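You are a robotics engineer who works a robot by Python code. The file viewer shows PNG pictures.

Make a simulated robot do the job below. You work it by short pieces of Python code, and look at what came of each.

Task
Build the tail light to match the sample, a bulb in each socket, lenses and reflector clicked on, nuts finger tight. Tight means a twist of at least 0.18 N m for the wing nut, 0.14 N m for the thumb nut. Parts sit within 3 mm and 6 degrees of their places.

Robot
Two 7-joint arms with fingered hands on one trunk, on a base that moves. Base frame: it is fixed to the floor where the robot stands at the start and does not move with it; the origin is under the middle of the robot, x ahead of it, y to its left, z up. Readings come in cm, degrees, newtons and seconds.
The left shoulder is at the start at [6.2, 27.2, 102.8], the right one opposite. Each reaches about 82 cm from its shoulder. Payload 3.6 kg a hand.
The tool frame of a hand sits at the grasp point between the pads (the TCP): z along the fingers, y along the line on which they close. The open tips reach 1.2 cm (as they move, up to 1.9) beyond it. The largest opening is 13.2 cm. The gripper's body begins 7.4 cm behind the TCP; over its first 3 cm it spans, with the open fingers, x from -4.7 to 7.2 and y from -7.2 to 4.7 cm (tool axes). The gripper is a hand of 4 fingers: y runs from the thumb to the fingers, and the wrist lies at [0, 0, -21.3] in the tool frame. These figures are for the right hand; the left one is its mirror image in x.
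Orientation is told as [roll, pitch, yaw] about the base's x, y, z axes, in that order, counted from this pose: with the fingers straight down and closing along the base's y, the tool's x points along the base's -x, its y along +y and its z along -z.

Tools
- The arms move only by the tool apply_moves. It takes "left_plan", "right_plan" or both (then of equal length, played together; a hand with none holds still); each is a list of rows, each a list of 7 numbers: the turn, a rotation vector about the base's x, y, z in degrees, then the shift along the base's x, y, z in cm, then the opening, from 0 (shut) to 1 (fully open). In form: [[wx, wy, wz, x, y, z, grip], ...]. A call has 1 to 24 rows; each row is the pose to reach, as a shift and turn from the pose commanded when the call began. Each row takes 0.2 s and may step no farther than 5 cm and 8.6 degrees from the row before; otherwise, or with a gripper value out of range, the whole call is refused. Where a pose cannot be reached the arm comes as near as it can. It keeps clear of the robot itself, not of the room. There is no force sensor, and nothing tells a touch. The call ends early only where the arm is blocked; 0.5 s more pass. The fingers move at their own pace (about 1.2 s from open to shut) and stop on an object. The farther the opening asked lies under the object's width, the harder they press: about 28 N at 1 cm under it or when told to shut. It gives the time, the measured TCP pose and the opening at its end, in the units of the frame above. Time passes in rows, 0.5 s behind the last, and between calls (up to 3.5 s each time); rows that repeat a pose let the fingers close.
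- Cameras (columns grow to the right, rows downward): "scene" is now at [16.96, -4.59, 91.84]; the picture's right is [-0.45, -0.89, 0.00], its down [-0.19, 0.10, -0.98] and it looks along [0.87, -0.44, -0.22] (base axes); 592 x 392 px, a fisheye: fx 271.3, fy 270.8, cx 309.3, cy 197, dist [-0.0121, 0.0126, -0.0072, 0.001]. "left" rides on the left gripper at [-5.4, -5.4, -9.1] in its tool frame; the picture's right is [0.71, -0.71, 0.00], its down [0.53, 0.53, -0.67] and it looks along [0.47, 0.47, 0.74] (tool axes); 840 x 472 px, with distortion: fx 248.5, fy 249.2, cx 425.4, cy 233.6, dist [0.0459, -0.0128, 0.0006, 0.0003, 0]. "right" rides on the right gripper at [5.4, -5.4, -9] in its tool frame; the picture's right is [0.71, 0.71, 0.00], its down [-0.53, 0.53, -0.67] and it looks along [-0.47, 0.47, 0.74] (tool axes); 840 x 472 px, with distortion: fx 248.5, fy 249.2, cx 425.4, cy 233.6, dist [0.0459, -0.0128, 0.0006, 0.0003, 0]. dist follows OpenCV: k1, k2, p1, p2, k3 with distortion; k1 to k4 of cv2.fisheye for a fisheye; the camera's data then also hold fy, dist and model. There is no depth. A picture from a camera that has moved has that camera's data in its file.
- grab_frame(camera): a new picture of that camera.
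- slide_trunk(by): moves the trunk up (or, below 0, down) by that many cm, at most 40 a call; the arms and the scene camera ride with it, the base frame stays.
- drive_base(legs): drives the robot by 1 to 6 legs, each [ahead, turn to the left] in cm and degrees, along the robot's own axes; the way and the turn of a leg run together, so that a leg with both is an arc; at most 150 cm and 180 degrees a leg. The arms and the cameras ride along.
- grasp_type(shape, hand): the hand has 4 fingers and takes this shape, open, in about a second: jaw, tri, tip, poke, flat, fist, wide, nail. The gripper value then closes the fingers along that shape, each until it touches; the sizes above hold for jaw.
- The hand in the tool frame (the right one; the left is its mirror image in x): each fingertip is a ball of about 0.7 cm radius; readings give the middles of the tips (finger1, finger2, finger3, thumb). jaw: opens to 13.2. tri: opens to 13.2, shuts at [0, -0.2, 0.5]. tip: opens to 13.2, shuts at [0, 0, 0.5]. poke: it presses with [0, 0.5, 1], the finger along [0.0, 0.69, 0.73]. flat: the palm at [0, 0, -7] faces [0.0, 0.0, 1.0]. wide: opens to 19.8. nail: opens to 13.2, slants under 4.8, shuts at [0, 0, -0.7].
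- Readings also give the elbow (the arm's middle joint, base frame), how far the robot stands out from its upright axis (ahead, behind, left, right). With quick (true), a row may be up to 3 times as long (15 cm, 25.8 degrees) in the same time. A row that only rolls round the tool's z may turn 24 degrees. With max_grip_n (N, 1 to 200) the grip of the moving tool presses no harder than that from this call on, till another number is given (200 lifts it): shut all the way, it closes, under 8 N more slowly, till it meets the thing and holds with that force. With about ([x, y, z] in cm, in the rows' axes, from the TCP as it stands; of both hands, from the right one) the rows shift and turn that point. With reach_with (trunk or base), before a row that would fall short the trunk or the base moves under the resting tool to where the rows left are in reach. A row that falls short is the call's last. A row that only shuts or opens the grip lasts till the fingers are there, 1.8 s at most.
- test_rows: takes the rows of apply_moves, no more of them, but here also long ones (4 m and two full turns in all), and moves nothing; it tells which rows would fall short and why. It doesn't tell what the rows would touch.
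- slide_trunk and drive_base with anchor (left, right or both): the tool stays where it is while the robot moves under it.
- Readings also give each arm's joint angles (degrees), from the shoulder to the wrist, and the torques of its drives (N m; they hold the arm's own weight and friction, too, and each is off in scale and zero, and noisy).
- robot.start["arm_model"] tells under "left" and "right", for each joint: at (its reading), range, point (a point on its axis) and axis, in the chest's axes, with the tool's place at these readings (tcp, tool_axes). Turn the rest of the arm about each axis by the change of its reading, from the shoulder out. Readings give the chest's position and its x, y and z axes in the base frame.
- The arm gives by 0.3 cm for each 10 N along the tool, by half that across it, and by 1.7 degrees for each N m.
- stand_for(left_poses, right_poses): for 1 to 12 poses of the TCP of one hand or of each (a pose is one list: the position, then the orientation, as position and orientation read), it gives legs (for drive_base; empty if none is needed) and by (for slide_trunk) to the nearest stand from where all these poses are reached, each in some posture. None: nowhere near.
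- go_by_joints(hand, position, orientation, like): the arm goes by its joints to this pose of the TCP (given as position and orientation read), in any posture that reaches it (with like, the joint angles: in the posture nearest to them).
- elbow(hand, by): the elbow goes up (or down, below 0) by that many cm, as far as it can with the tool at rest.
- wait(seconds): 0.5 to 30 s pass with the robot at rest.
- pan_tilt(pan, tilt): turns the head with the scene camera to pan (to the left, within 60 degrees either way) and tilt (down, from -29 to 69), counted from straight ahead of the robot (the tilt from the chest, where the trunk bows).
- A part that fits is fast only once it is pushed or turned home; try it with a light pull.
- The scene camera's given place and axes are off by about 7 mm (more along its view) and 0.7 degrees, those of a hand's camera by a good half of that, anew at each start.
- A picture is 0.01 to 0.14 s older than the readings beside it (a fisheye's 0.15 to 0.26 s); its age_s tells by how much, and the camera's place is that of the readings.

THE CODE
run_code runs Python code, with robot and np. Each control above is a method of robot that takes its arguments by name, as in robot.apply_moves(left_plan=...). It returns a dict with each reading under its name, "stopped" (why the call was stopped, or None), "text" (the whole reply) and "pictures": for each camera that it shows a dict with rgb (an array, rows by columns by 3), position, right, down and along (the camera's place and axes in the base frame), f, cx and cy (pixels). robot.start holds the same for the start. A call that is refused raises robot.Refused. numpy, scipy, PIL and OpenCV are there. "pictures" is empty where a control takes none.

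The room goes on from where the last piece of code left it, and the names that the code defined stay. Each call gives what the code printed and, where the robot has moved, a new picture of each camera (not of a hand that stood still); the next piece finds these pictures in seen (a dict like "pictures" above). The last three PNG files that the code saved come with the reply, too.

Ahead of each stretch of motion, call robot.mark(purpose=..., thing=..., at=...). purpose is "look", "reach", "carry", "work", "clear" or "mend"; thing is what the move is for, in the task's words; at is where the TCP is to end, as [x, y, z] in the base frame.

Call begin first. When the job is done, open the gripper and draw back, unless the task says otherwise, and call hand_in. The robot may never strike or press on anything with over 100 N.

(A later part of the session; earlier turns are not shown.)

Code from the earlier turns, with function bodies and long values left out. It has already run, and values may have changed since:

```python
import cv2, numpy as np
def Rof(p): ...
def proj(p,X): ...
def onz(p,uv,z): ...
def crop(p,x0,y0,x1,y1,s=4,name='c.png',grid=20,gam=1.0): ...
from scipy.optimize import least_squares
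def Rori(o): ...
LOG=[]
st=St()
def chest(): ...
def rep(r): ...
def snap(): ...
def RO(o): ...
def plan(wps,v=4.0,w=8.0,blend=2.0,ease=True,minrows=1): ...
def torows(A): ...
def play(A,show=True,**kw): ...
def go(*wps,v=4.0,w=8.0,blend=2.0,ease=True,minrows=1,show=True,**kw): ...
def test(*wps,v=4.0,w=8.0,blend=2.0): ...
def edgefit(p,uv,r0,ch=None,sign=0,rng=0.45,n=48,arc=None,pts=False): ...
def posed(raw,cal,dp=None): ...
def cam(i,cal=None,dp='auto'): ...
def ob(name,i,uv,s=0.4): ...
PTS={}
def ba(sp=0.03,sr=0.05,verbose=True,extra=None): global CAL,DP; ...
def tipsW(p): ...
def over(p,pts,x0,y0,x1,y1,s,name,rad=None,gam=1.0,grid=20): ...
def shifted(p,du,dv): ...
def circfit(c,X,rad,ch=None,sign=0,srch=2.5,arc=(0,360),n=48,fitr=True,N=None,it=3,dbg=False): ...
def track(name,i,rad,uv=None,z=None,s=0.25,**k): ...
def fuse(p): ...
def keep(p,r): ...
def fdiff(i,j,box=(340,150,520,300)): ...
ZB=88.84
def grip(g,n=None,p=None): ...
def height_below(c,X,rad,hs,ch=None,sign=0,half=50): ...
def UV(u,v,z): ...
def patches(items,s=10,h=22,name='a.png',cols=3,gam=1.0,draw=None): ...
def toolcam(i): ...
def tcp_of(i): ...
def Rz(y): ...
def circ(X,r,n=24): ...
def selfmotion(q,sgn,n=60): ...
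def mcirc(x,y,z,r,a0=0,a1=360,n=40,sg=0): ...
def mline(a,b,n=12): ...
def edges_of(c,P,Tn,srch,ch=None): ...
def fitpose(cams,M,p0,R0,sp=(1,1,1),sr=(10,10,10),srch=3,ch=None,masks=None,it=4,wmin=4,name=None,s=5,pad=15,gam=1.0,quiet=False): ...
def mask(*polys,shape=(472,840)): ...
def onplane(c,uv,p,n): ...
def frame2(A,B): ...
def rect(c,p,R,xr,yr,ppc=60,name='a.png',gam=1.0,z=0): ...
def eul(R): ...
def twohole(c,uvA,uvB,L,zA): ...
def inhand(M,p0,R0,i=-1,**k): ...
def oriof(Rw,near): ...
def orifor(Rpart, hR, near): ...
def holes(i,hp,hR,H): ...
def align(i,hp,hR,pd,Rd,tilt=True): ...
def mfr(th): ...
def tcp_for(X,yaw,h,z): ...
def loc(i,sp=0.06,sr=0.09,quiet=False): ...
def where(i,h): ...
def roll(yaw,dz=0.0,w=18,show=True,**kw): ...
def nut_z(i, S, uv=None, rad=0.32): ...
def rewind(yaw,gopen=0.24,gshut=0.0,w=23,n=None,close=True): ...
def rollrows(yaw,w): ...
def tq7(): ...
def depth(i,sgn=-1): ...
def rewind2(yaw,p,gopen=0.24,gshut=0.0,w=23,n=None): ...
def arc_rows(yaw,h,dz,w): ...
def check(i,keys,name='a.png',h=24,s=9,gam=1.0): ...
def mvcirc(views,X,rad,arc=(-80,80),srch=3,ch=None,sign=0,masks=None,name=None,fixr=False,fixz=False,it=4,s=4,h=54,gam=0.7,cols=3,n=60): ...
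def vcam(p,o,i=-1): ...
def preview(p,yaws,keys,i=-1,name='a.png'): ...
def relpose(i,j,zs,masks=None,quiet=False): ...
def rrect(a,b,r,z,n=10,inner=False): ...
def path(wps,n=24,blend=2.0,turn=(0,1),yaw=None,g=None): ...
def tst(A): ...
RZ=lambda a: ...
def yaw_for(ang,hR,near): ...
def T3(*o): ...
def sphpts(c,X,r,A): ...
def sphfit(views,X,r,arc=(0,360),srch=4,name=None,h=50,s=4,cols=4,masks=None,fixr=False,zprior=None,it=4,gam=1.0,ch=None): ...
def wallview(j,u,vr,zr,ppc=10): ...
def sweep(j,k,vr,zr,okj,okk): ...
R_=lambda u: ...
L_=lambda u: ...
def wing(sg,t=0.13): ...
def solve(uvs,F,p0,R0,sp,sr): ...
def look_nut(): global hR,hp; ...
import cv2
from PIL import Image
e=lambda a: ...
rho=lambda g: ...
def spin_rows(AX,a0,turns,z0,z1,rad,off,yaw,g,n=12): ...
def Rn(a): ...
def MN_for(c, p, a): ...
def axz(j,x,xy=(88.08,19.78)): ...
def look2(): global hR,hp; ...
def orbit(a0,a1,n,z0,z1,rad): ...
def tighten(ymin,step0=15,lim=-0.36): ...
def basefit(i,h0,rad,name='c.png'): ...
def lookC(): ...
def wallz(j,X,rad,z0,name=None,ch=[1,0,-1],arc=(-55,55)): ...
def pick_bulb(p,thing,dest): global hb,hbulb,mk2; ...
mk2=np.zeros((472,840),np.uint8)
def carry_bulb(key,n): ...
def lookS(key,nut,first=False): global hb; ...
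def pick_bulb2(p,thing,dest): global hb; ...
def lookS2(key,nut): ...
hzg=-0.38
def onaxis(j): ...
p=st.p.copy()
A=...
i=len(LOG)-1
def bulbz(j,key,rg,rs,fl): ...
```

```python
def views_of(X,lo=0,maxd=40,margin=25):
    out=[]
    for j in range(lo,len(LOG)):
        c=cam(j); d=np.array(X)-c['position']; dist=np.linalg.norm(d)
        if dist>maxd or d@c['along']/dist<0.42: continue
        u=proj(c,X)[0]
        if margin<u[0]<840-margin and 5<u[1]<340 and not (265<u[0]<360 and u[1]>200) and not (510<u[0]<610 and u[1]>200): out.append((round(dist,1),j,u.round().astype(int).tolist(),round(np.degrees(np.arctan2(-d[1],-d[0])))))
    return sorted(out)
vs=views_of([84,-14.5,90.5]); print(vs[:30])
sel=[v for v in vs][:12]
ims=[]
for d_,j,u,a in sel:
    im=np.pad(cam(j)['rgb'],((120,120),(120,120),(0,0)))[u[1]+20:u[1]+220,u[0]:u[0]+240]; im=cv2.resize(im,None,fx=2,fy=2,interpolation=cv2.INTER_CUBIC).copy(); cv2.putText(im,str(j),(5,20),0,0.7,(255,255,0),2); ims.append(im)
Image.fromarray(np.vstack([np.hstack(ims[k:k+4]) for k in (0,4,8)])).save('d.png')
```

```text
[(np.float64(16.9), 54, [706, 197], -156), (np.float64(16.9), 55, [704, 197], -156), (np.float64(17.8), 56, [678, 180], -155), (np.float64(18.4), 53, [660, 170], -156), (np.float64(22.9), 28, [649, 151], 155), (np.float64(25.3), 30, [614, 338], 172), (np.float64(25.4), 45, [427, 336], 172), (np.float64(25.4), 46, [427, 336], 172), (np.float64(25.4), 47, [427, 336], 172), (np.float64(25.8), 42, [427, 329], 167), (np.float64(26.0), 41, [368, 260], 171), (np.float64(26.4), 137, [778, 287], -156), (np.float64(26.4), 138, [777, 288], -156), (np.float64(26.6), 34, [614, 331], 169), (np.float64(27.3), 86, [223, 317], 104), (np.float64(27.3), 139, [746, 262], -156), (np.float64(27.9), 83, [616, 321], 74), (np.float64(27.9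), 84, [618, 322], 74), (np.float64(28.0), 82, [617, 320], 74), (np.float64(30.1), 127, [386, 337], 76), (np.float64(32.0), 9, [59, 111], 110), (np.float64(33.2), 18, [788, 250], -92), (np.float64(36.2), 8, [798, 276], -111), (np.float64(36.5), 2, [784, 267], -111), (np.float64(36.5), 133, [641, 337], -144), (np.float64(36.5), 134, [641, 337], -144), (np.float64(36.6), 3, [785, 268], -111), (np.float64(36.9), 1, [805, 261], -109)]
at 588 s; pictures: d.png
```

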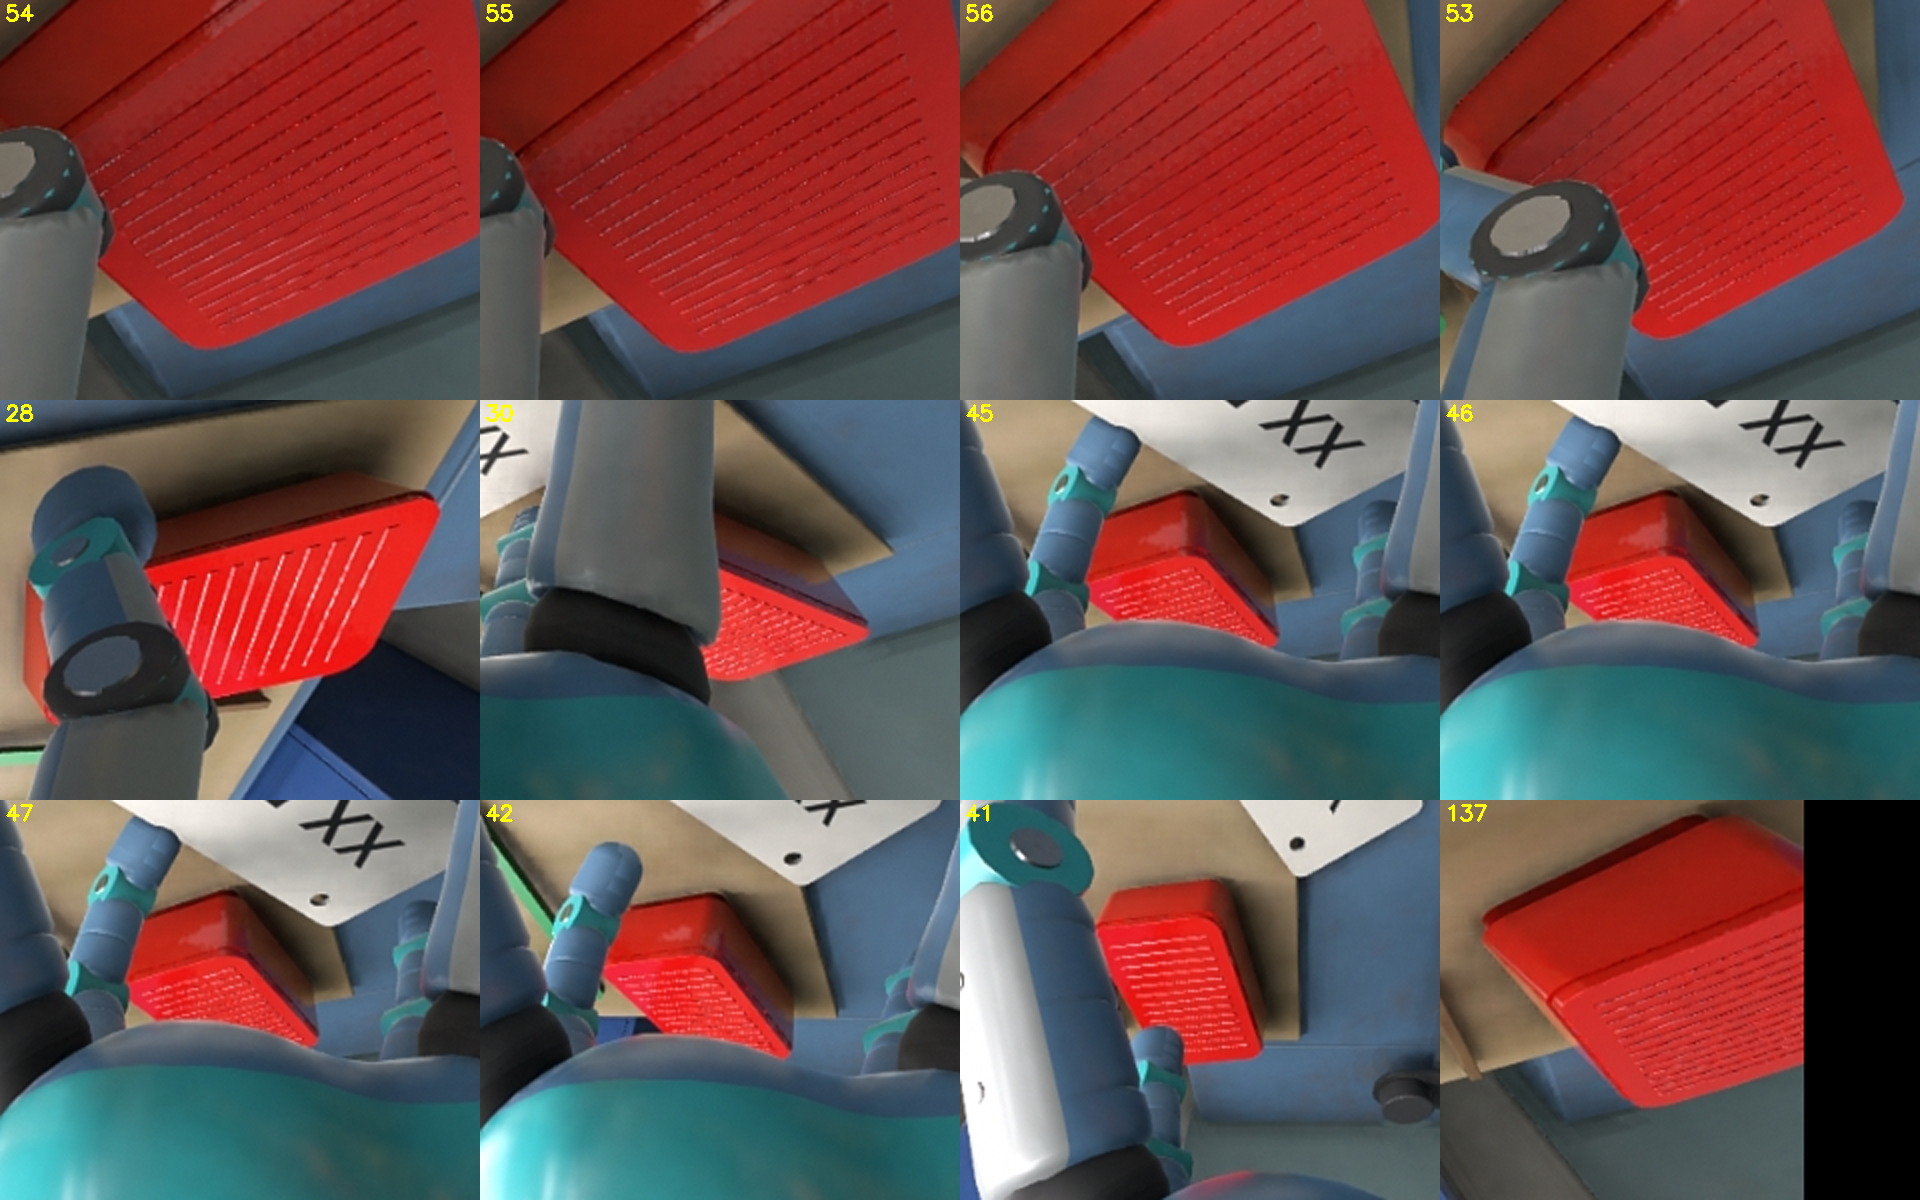

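```python
from scipy.spatial import ConvexHull
def rr(a,b,r,n=8):
    P=[]
    for k,(sx,sy) in enumerate(((1,1),(-1,1),(-1,-1),(1,-1))):
        t=np.radians(90*k+np.linspace(0,90,n)); P.append(np.c_[sx*(a-r)+r*np.cos(t),sy*(b-r)+r*np.sin(t)])
    return np.vstack(P)
def dens(P,m=6): Q=np.roll(P,-1,0); return np.vstack([P+(Q-P)*k/m for k in range(m)])
def undist(c,u):
    # pixel -> ray in the camera's own frame (normalised)
    X=onz(c,u,c['position'][2]-1.0); d=(X-c['position']); return d
def redmask(im):
    im=im.astype(float); return (im[...,0]>1.9*im[...,1])&(im[...,0]>1.8*im[...,2])&(im[...,0]>35)
def contour_pts(j,X,maskf=redmask,step=3):
    c=cam(j); m=maskf(c['rgb']).astype(np.uint8); m=cv2.morphologyEx(m,cv2.MORPH_CLOSE,np.ones((3,3),np.uint8))
    n,lab,stats,cen=cv2.connectedComponentsWithStats(m); u=proj(c,X)[0]; u=np.clip(u,[0,0],[839,471])
    best=min([k for k in range(1,n) if stats[k,4]>300],key=lambda k:np.linalg.norm(cen[k]-u))
    mm=(lab==best).astype(np.uint8); big=cv2.resize(mm*255,None,fx=2,fy=2,interpolation=cv2.INTER_LINEAR)>127
    C=max(cv2.findContours(big.astype(np.uint8),cv2.RETR_EXTERNAL,cv2.CHAIN_APPROX_NONE)[0],key=len)[:,0,:].astype(float)
    C=(C+0.5)/2-0.5; C=C[::step*2]; return C[(C[:,0]>2)&(C[:,0]<837)&(C[:,1]>2)&(C[:,1]<469)]
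def rays_n(c,U_):
    X=onz(c,U_,c['position'][2]-1.0); d=(X-c['position'])@Rof(c).T; return d[:,:2]/d[:,2:]
def hulldist(c,P,Nn):
    d=(P-c['position'])@Rof(c).T; q=d[:,:2]/d[:,2:]; H=ConvexHull(q).equations; return (Nn@H[:,:2].T+H[:,2]).max(1)*248/(1+0.0*(Nn**2).sum(1))
def boxpts(x):
    cx,cy,an,a,b,r,zt,zb,ins=x; R=Rz(an)[:2,:2]; o=rr(a,b,r)@R.T+[cx,cy]; s=rr(a-ins,b-ins,max(r-ins,.1))@R.T+[cx,cy]
    f=lambda p,z:np.c_[p,np.full(len(p),z)]
    return np.vstack([f(o,zt),f(o,zb),f(s,ZB)])
VW=[41,53,56,137,139,162,167,169,185,187,192,194,195,196,198,199]
CP={}
for j in VW:
    try: U_=contour_pts(j,[84,-14.5,90.5]); CP[j]=(cam(j),U_,rays_n(cam(j),U_))
    except Exception as ex: print(j,ex)
x=np.array([84,-14.5,12,4.8,2.8,0.6,91.8,89.5,0.33])
for fs in (4,2,0.8):
    f=lambda x:np.r_[np.concatenate([hulldist(c,boxpts(x),N) for c,U_,N in CP.values()]),(x[5]-0.6)*3,(x[8]-0.33)*30]
    x=least_squares(f,x,loss='cauchy',f_scale=fs,x_scale=[.1,.1,1,.1,.1,.1,.1,.1,.1]).x; print(x.round(2))
for j,(c,U_,N) in CP.items(): d=hulldist(c,boxpts(x),N); print(j,len(d),np.median(d).round(1),np.mean(np.abs(d)<1.2).round(2),end=' | ')
RLx=x.copy()
ims=[]
for j in (137,167,185,192,195,199):
    c=CP[j][0]; u=proj(c,[x[0],x[1],90.5])[0].astype(int); u[1]=max(u[1],50); x0,y0=u[0]-120,u[1]-90
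    im=np.pad(c['rgb'],((150,150),(150,150),(0,0)))[y0+150:y0+330,x0+150:x0+390]; im=cv2.resize(im,None,fx=2.5,fy=2.5,interpolation=cv2.INTER_CUBIC).copy()
    B=boxpts(x)
    for part in np.split(B,3):
        for w in proj(c,dens(part,5)): cv2.circle(im,(int((w[0]-x0+.5)*2.5),int((w[1]-y0+.5)*2.5)),1,(0,255,255),-1)
    ims.append(im)
Image.fromarray(np.vstack([np.hstack(ims[:3]),np.hstack(ims[3:])])).save('d.png')
```

```text
[ 82.44 -14.86  15.64   4.76   2.7    0.83  91.94  89.38   0.46]
[ 82.44 -14.87  15.72   4.77   2.72   0.86  91.94  89.4    0.44]
[ 82.45 -14.87  15.79   4.78   2.73   0.88  91.92  89.41   0.42]
41 110 -0.5 0.67 | 53 252 -0.1 0.75 | 56 267 -0.1 0.84 | 137 142 -0.1 0.81 | 139 178 0.1 0.7 | 162 78 -5.0 0.08 | 167 92 -3.5 0.15 | 169 80 -0.4 0.71 | 185 99 -0.0 0.99 | 187 97 -0.1 0.99 | 192 108 -0.1 0.94 | 194 105 -0.1 0.94 | 195 147 0.4 0.58 | 196 138 0.0 0.54 | 198 163 -0.7 0.5 | 199 123 -0.5 0.35 |
at 588 s; pictures: d.png
```

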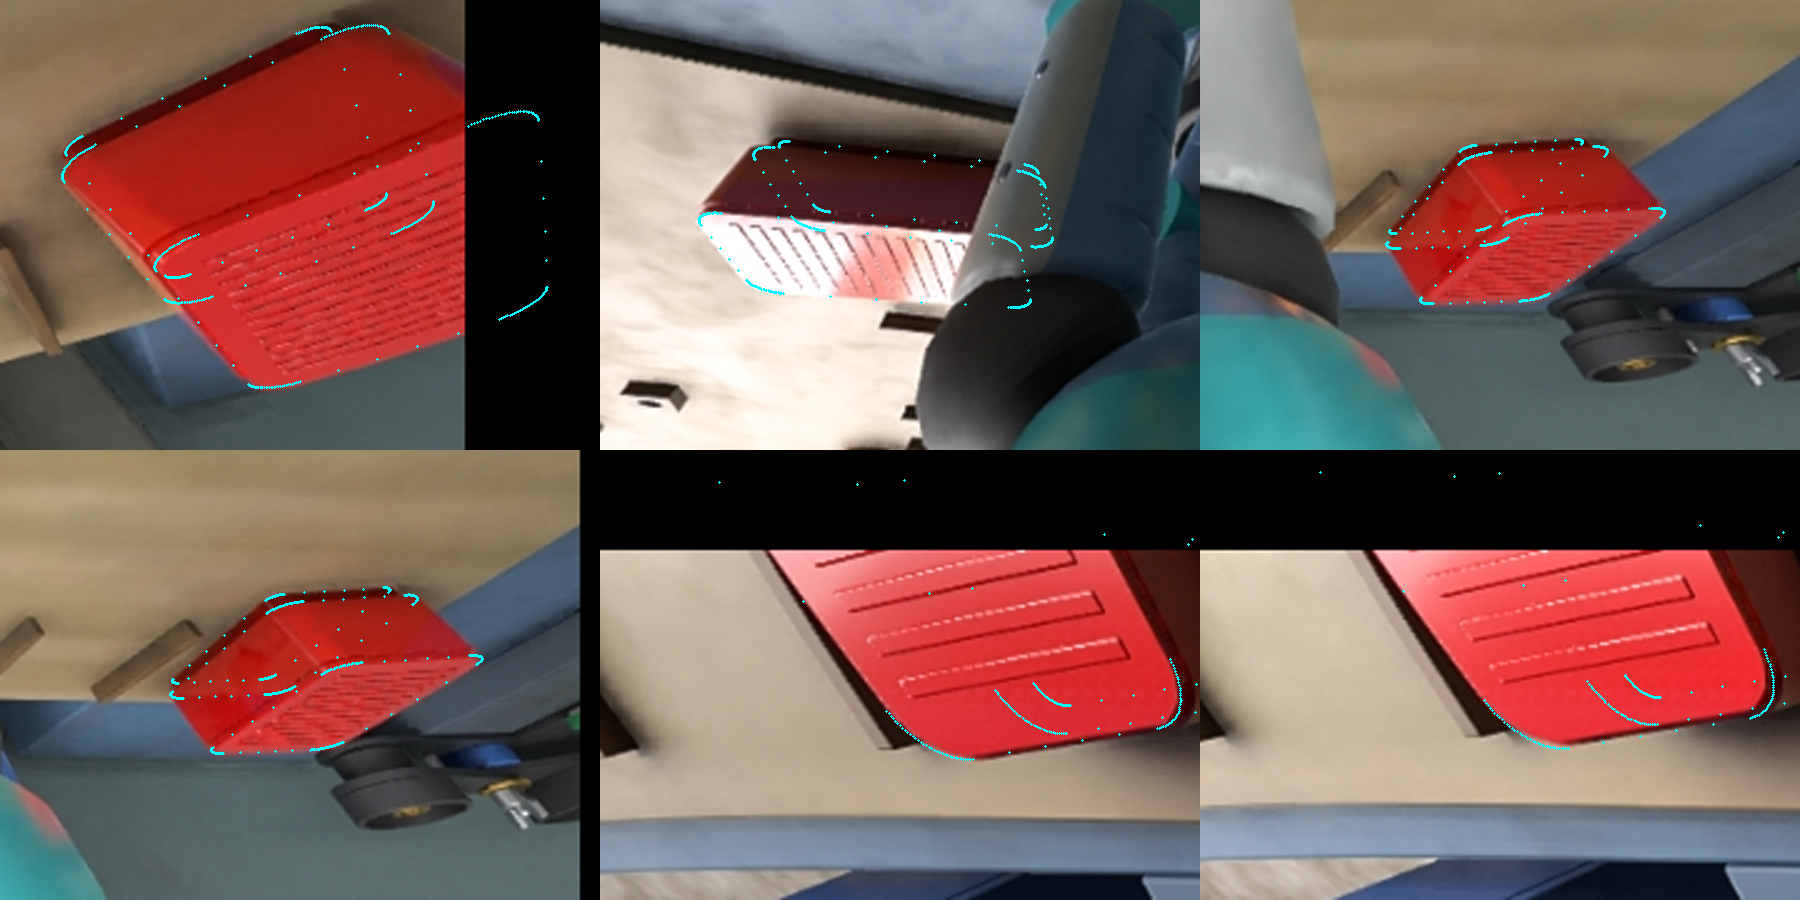

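```python
A=path([([89.8,-3.8,97.3],0.3),([86.5,-9,96.8],0.6),([82.9,-14.2,95.4],0.79),([82.45,-14.87,94.0],0.79)],n=12,blend=2,turn=(0,-1),yaw=150.8)
if tst(A):
    robot.mark(purpose="reach",thing="red lens",at=[82.45,-14.87,94.0])
    play(A); snap(); i=len(LOG)-1
```

```text
rows 12 max step 1.6 cm 7.4 deg
every row is in reach
t 591.0 pos [82.38, -14.77, 94.06] ori [0.0, -0.2, 150.7] open 10.31 | cmd [ 82.45 -14.87  94.  ] [  0.    0.  150.8] g 0.79 | q [-36.7, 70.1, 8.7, 109.7, 67.5, -70.0, -40.5] tq [-0.13, 10.13, 7.53, 2.39, -0.07, 0.11, 0.0] | img 199 
img 200
at 591 s; pictures: scene, left
```

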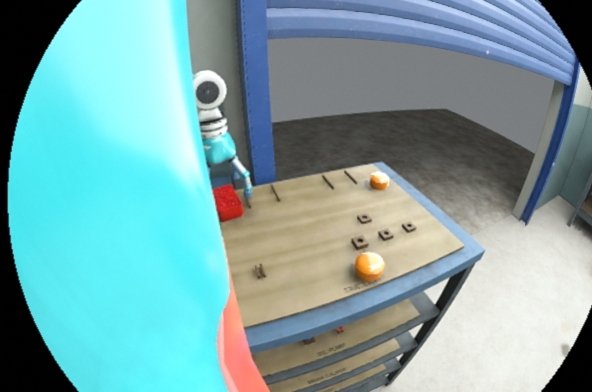

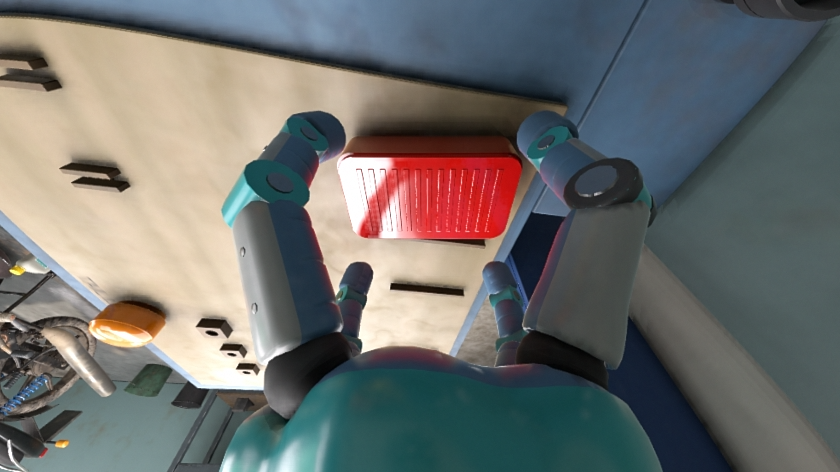

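```python
c=cam(i); crop(c,325,120,535,260,s=7,name='c0.png',gam=0.8)
def rloop(a,b,r,z,n=48):
    P=[]
    for sx,sy,t0 in ((1,1,0),(-1,1,90),(-1,-1,180),(1,-1,270)):
        for t in np.radians(t0+np.array([15,45,75])): P.append([sx*(a-r)+r*np.cos(t),sy*(b-r)+r*np.sin(t),z,-np.sin(t),np.cos(t),0])
    for s in(1,-1):
        for x in np.linspace(-(a-r),a-r,16): P.append([x,s*b,z,1,0,0])
        for y in np.linspace(-(b-r),b-r,9): P.append([s*a,y,z,0,1,0])
    return np.array(P)
Rl=Rn(15.8)
print([proj(c,np.array([82.45,-14.87,ZB])+Rl@np.array(v))[0].round(1) for v in ([0,2.75,3.08],[0,2.75,0.6],[0,2.4,0],[0,-2.75,3.08],[4.78,0,3.08],[-4.78,0,3.08])])
print(onz(c,[(392,283),(464,288),(392,290),(464,295)],ZB+0.3).round(1), onz(c,[(484,240),(484,247)],ZB+0.5).round(1))
```

```text
[array([430.2, 156.5]), array([429.6, 137.2]), array([429.4, 139.4]), array([428.9, 239.2]), array([514.7, 203.3]), array([344.4, 203.1])]
[[ 82.2 -26.3  89.1]
 [ 89.  -25.2  89.1]
 [ 82.4 -27.4  89.1]
 [ 89.4 -26.2  89.1]] [[ 88.1 -18.7  89.3]
 [ 88.4 -19.4  89.3]]
at 591 s; pictures: c0.png
```

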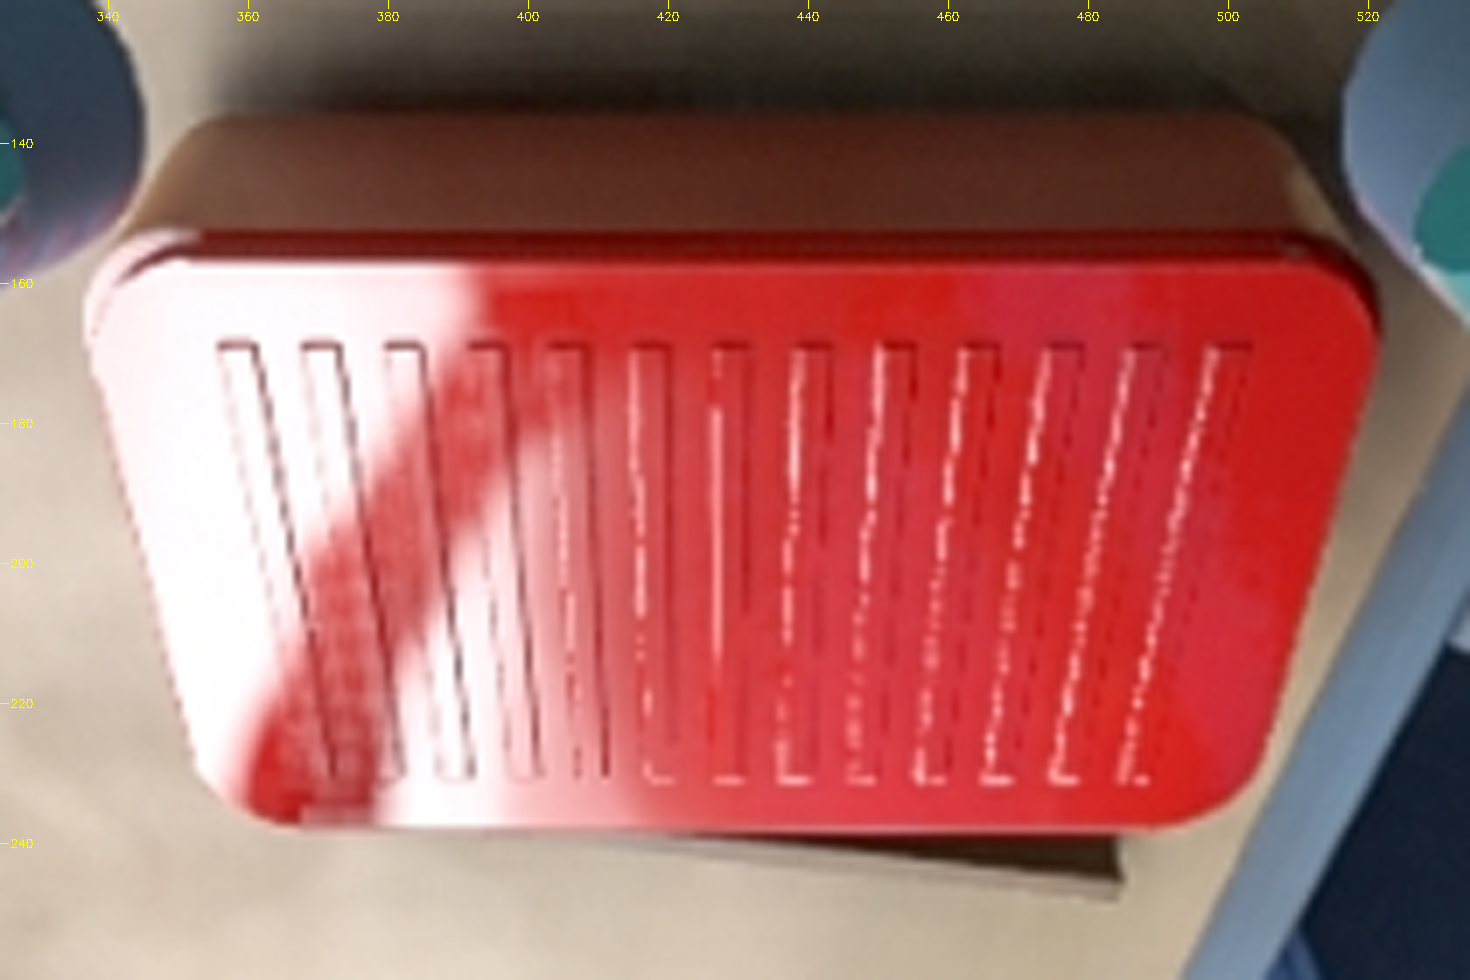

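```python
ML=np.vstack([rloop(4.74,2.71,0.85,3.08),np.array([[x,2.8,0.58,1,0,0] for x in np.linspace(-3.5,3.5,12)])])
pl,Rl=fitpose(c,ML,[82.45,-14.87,ZB],Rn(15.8),sp=(.2,.2,.01),sr=(.1,.1,2),srch=2,ch=[1,-0.7,0],name='c0.png',s=5)
an=np.degrees(np.arctan2(Rl[1,0],Rl[0,0])); print(an,tcp_of(i)[0])
tgt=np.r_[pl[:2]+(st.p-tcp_of(i)[0])[:2]*0.5,91.42]
robot.mark(purpose="reach",thing="red lens",at=tgt.round(2).tolist())
go((tgt,[0,0,an+135],0.77),v=1.0); snap(); j0=len(LOG)-1
r=play([np.r_[st.p,st.o,0.57]]*2,max_grip_n=20); print(r['left_fingertips']); snap(); j1=len(LOG)-1
robot.mark(purpose="carry",thing="red lens",at=[89.17,11.87,97.5])
r=play([np.r_[st.p+[0,0,z],st.o,0.57] for z in (0.4,1.3,2.6,4.0)]); print(r['left_fingertips']); snap(); i=len(LOG)-1
T_,Rt=tcp_of(j0); hp=Rt.T@(pl-T_); hR=Rt.T@Rl; print(hp)
for j in (j0,j1,i): hp_,hR_=inhand(ML,hp,hR,j,sp=(.2,.2,.1),sr=(2,2,2),srch=2.5,ch=[1,-0.7,0],name='c.png',s=5)
```

```text
fit p [82.328, -14.886, 88.832] dp [-0.12 -0.02 -0.01] drot [ 0.1  0.  -0.1] sd [0.01 0.01 0.01 0.09 0.1  0.13] n 66 inl 0.97
15.656927821609601 [ 82.39 -14.82  94.03]
t 592.2 pos [82.37, -14.73, 91.57] ori [0.1, -0.2, 150.8] open 10.26 | cmd [ 82.36 -14.91  91.42] [  0.     0.   150.66] g 0.77 | q [-33.5, 67.9, 4.1, 106.7, 64.8, -68.3, -41.2] tq [0.11, 10.64, 7.21, 2.43, 0.02, -0.06, -0.07] | img 200 
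img 201
t 593.7 pos [82.37, -14.74, 91.59] ori [0.1, -0.2, 150.8] open 7.83 | cmd [ 82.36 -14.91  91.42] [  0.     0.   150.66] g 0.57 | q [-33.5, 67.9, 4.1, 106.7, 64.7, -68.4, -41.1] tq [-0.2, 11.57, 7.52, 3.05, -0.01, -0.01, 0.02] | img 201 
[[-4.57, -0.02, 0.49], [-0.03, 4.46, 0.4], [4.41, 0.01, 0.48], [-0.01, -4.73, 0.63]]
img 202
t 595.1 pos [82.35, -14.82, 95.6] ori [0.1, -0.2, 150.8] open 7.83 | cmd [ 82.36 -14.91  95.42] [  0.     0.   150.66] g 0.57 | q [-38.5, 71.6, 11.3, 111.4, 69.2, -70.9, -39.7] tq [0.23, 10.49, 7.75, 2.23, 0.0, 0.01, -0.06] | img 202 
[[-4.57, -0.02, 0.49], [-0.03, 4.46, 0.4], [4.41, 0.01, 0.48], [-0.06, -4.75, 0.45]]
img 203
[0.01 0.06 2.75]
fit p [0.15, 0.026, 2.675] dp [ 0.14 -0.04 -0.07] drot [ 0.5  0.3 -0.3] sd [0.02 0.01 0.02 0.26 0.21 0.23] n 63 inl 1.00
fit p [0.035, -0.191, 2.629] dp [ 0.03 -0.26 -0.12] drot [ 0.4  0.2 -1.5] sd [0.02 0.01 0.02 0.27 0.28 0.27] n 59 inl 0.93
fit p [-0.007, -0.163, 2.616] dp [-0.02 -0.23 -0.13] drot [ 0.4  0.2 -1.6] sd [0.02 0.02 0.02 0.29 0.33 0.31] n 47 inl 0.96
at 595 s; pictures: scene, left, c0.png, c.png
```

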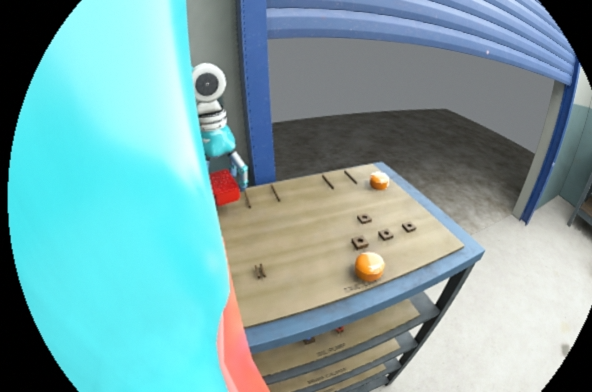

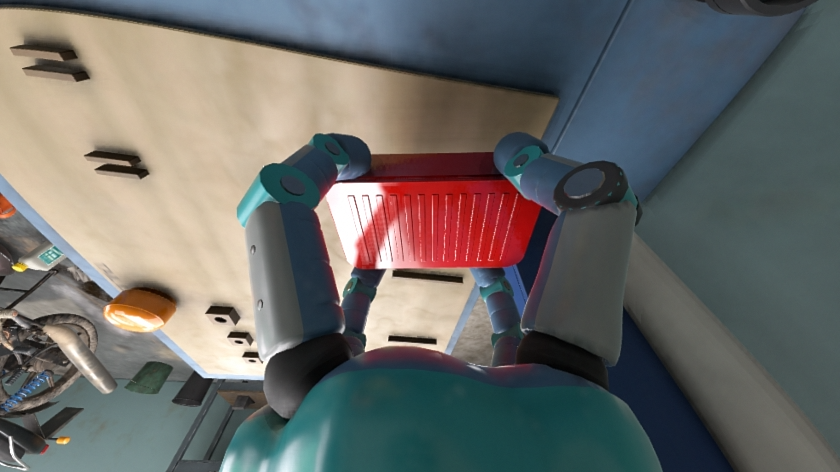

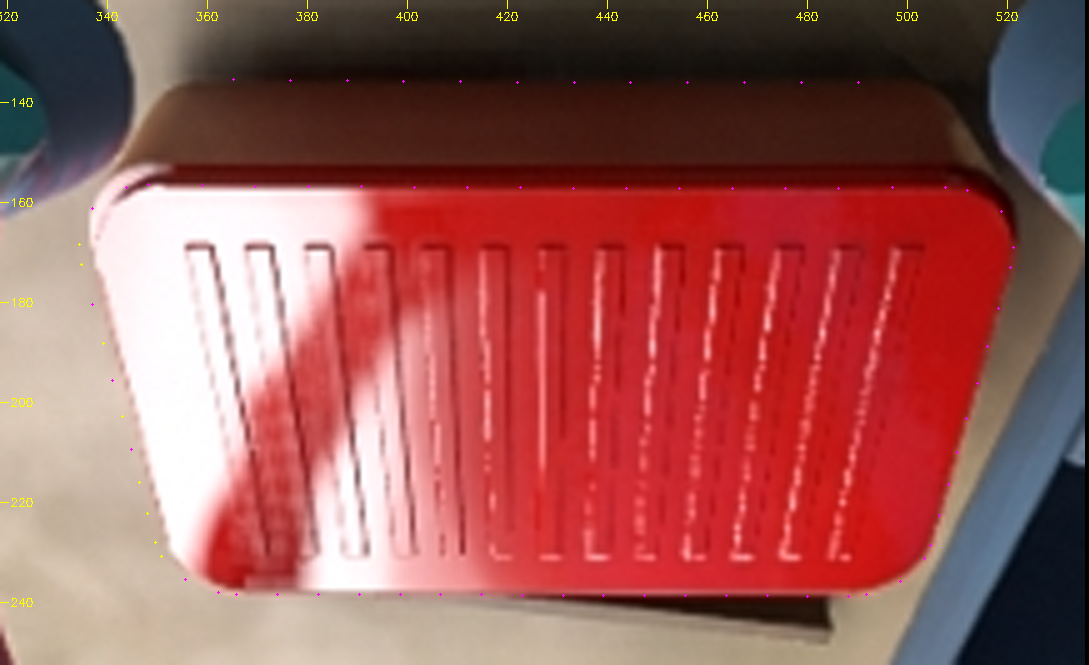

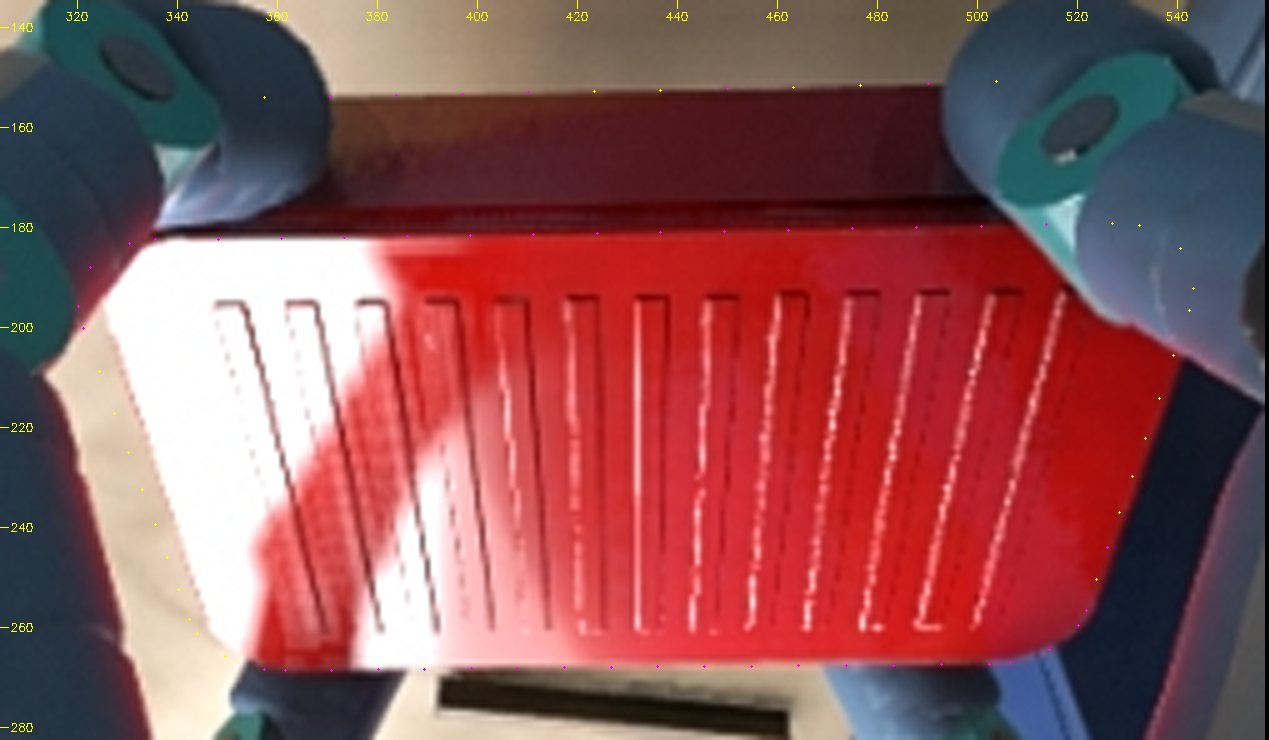

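```python
c=cam(200)
def ends(c,pts,z,p,R): return [((onz(c,u,z)[0]-p)@R).round(2) for u in pts]
print(ends(c,[(341.3,185),(347.2,208),(350.3,221),(517.8,180),(511.5,206),(507.3,222)],ZB+3.08,pl,Rl))
ML=np.vstack([rloop(4.68,2.71,0.85,3.08),np.array([[x,2.8,0.58,1,0,0] for x in np.linspace(-2.8,2.8,12)])])
pl2,Rl2=fitpose(c,ML,[82.42,-14.87,ZB],Rn(15.7),sp=(.2,.2,.01),sr=(.1,.1,2),srch=2,ch=[0,1,0],name='c0.png',s=5)
def fmask(i):
    im=cam(i)['rgb'].astype(float); m=np.zeros((472,840),np.uint8)
    cv2.fillPoly(m,[np.array([[0,100],[374,100],[374,170],[340,184],[324,202],[322,230],[0,472]]),np.array([[490,100],[840,100],[840,472],[560,215],[527,204],[490,172]])],1); return m
FM=fmask(i)
hp=np.array([0.1,-0.25,2.65]); hR=hR_
hp,hR=inhand(ML,hp,hR,i,sp=(.2,.2,.1),sr=(2,2,2),srch=3,ch=[0,1,0],masks=FM,name='c.png',s=5); print(hR.round(3))
```

```text
[array([-4.57,  1.13,  3.09]), array([-4.57, -0.36,  3.09]), array([-4.58, -1.31,  3.09]), array([4.7 , 1.46, 3.09]), array([ 4.77, -0.19,  3.09]), array([ 4.79, -1.34,  3.09])]
fit p [82.416, -14.874, 88.827] dp [-0.   -0.   -0.01] drot [0.1 0.  0.1] sd [0.01 0.01 0.01 0.09 0.1  0.14] n 67 inl 0.81
fit p [0.105, -0.204, 2.693] dp [0.   0.05 0.04] drot [-0.9 -0.8  0.6] sd [0.01 0.01 0.02 0.27 0.29 0.28] n 59 inl 0.93
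[[ 0.69 -0.72  0.01]
 [-0.72 -0.69 -0.01]
 [ 0.01 -0.   -1.  ]]
at 595 s; pictures: c0.png, c.png
```

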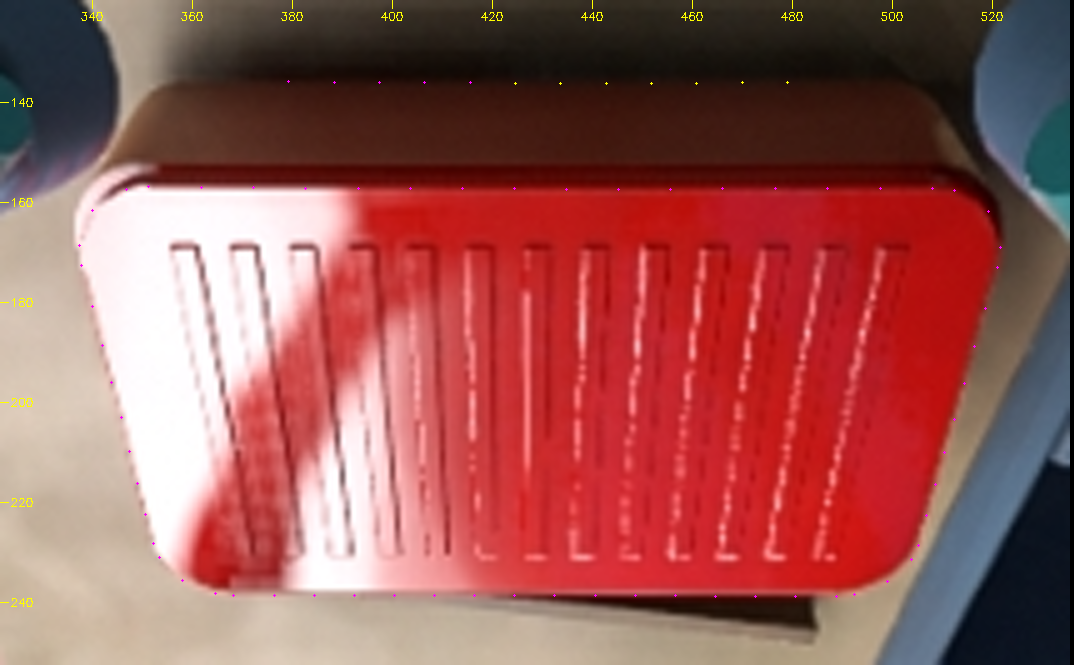

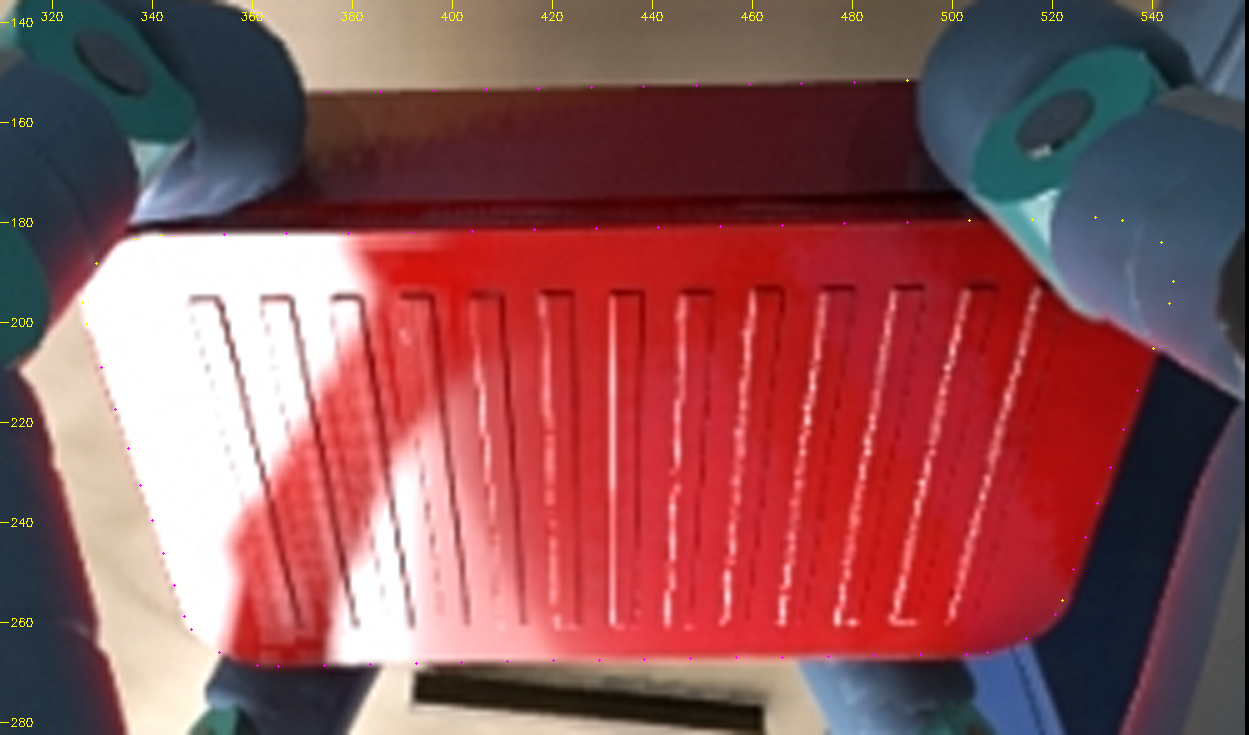

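```python
MRim=np.vstack([rloop(4.48,2.5,0.42,0),rloop(4.78,2.8,0.6,0)])
for j in (188,189,195,196):
    p_,R_=fitpose(cam(j),MRim,[89.175,11.87,93.05],Rn(97.9),sp=(.2,.2,.02),sr=(.1,.1,1),srch=2,quiet=False)
p_,R_=fitpose([cam(j) for j in (172,173,188,189,195,196)],MRim,[89.175,11.87,93.05],Rn(97.9),sp=(.2,.2,.2),sr=(.3,.3,1),srch=2,name='h.png',s=2)
HC=p_.copy(); HA=np.degrees(np.arctan2(R_[1,0],R_[0,0])); print(HC,HA)
def lens_axis(o): R=Rori([0,0,o])@hR; return np.degrees(np.arctan2(R[1,0],R[0,0]))
Y=232.7+(HA-lens_axis(232.7)); print('yaw',Y,lens_axis(Y))
T=np.r_[HC[:2],95.1]-Rori([0,0,Y])@hp; print(T)
A=path([([83.5,-11,98.6],st.g),([88.3,7.5,99.2],st.g),([T[0],T[1],98.6],st.g),(T,st.g)],n=14,blend=2.5,turn=(0,-2),yaw=Y)
if tst(A) and abs(Y-232.7)<5:
    robot.mark(purpose="carry",thing="red lens",at=T.round(2).tolist())
    r=play(A); print(r['left_fingertips']); snap(); i=len(LOG)-1
```

```text
fit p [89.129, 11.956, 93.017] dp [-0.05  0.09 -0.03] drot [0.  0.1 0.3] sd [0.01 0.01 0.01 0.07 0.09 0.1 ] n 118 inl 0.81
fit p [89.138, 11.931, 93.041] dp [-0.04  0.06 -0.01] drot [0.  0.1 0.3] sd [0.01 0.01 0.01 0.07 0.08 0.1 ] n 117 inl 0.85
fit p [89.184, 11.796, 93.051] dp [ 0.01 -0.07  0.  ] drot [0.  0.  0.5] sd [0.01 0.02 0.02 0.07 0.09 0.12] n 107 inl 0.84
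fit p [89.201, 11.814, 93.026] dp [ 0.03 -0.06 -0.02] drot [-0.   0.1  0.3] sd [0.01 0.02 0.01 0.07 0.08 0.12] n 105 inl 0.90
fit p [89.188, 11.885, 92.975] dp [ 0.01  0.02 -0.08] drot [ 0.1 -0.1  0.4] sd [0.   0.   0.   0.04 0.07 0.05] n 642 inl 0.76
[89.19 11.89 92.97] 98.26956291647271
yaw 232.31346734869348 98.26956291647271
[89.29 11.68 97.79]
rows 14 max step 2.3 cm 6.8 deg
every row is in reach
t 599.2 pos [89.27, 11.81, 97.86] ori [-0.2, 0.1, -127.8] open 7.83 | cmd [89.29 11.68 97.79] [  0.     0.   232.31] g 0.57 | q [-51.6, 40.0, 53.7, 90.4, 64.3, -88.1, -16.0] tq [-6.21, 10.28, 8.45, 3.34, 0.02, -0.01, -0.03] | img 203 
[[-4.57, -0.02, 0.49], [-0.03, 4.46, 0.4], [4.41, 0.01, 0.48], [-0.01, -4.74, 0.6]]
img 204
at 599 s; pictures: scene, left
```

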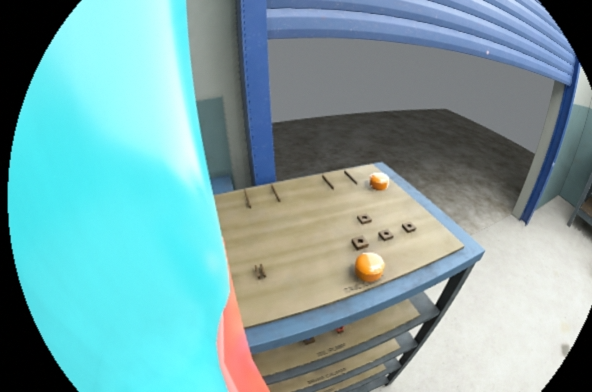

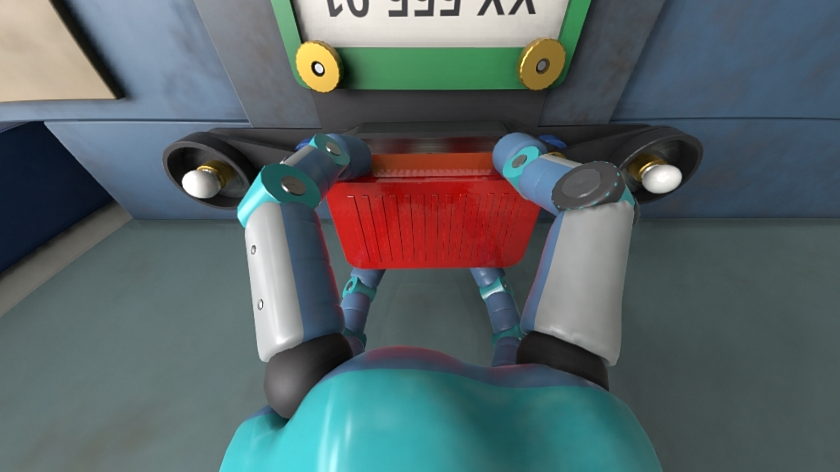

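```python
def lookL(show=True):
    global hp,hR
    i=len(LOG)-1
    track('nR',i,0.33,sign=1,srch=4,ch=[1,0,0],s=0.3); track('nL',i,0.33,sign=1,srch=4,ch=[1,0,0],s=0.4); loc(i)
    hp,hR=inhand(ML,hp,hR,i,sp=(.1,.1,.05),sr=(.7,.7,1),srch=2,ch=[1,-0.5,-0.5],masks=FM)
    b=where(i,hp); R=tcp_of(i)[1]@hR; a=np.degrees(np.arctan2(R[1,0],R[0,0]))
    print('lens',b,'axis %.2f'%a,'up',R[:,2].round(3),'err',(HC-b).round(2))
    if show: crop(cam(i),330,100,530,200,s=7,name='c.png',gam=0.7)
    return HC-b,HA-a
HC[2]=93.02
err,da=lookL()
go((st.p+[err[0],err[1],err[2]+0.22],[0,0,st.o[2]+da],None),v=0.7); snap(); err,da=lookL()
```

```text
nR 204 [317.61  68.46] [84.4   5.39 91.92] r 0.331 e 0.07
nL 204 [542.29  65.83] [82.83 16.82 91.92] r 0.333 e 0.07
loc 204 [ 0.02  0.    0.06 -0.    0.01  0.  ] res [0.1 0.2] tcp [89.29 11.77 97.9 ]
fit p [0.092, -0.233, 2.638] dp [-0.01 -0.03 -0.06] drot [ 0.3  0.2 -0. ] sd [0.01 0.01 0.01 0.21 0.22 0.23] n 60 inl 1.00
lens [89.15 11.99 95.26] axis 98.17 up [0.01 0.   1.  ] err [ 0.04 -0.11 -2.24]
t 600.5 pos [89.37, 11.61, 95.81] ori [-0.2, 0.1, -127.8] open 7.84 | cmd [89.32 11.57 95.77] [  0.     0.   232.41] g 0.57 | q [-49.8, 39.3, 51.5, 88.3, 62.7, -86.0, -16.7] tq [-5.65, 9.91, 8.01, 3.14, -0.05, 0.1, -0.07] | img 204 
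img 205
nR 205 [308.74  76.63] [84.44  5.46 91.92] r 0.328 e 0.06
nL 205 [562.77  73.42] [82.88 16.86 91.92] r 0.332 e 0.07
loc 205 [-0.03 -0.05  0.09  0.02 -0.01  0.02] res [0.1 0.2] tcp [89.3  11.55 95.88]
fit p [0.092, -0.237, 2.616] dp [ 0.   -0.   -0.02] drot [ 0.1 -0.1 -0. ] sd [0.01 0.01 0.01 0.2  0.22 0.21] n 61 inl 1.00
lens [89.17 11.77 93.27] axis 98.19 up [0.01 0.   1.  ] err [ 0.02  0.11 -0.25]
at 600 s; pictures: scene, left, c.png
```

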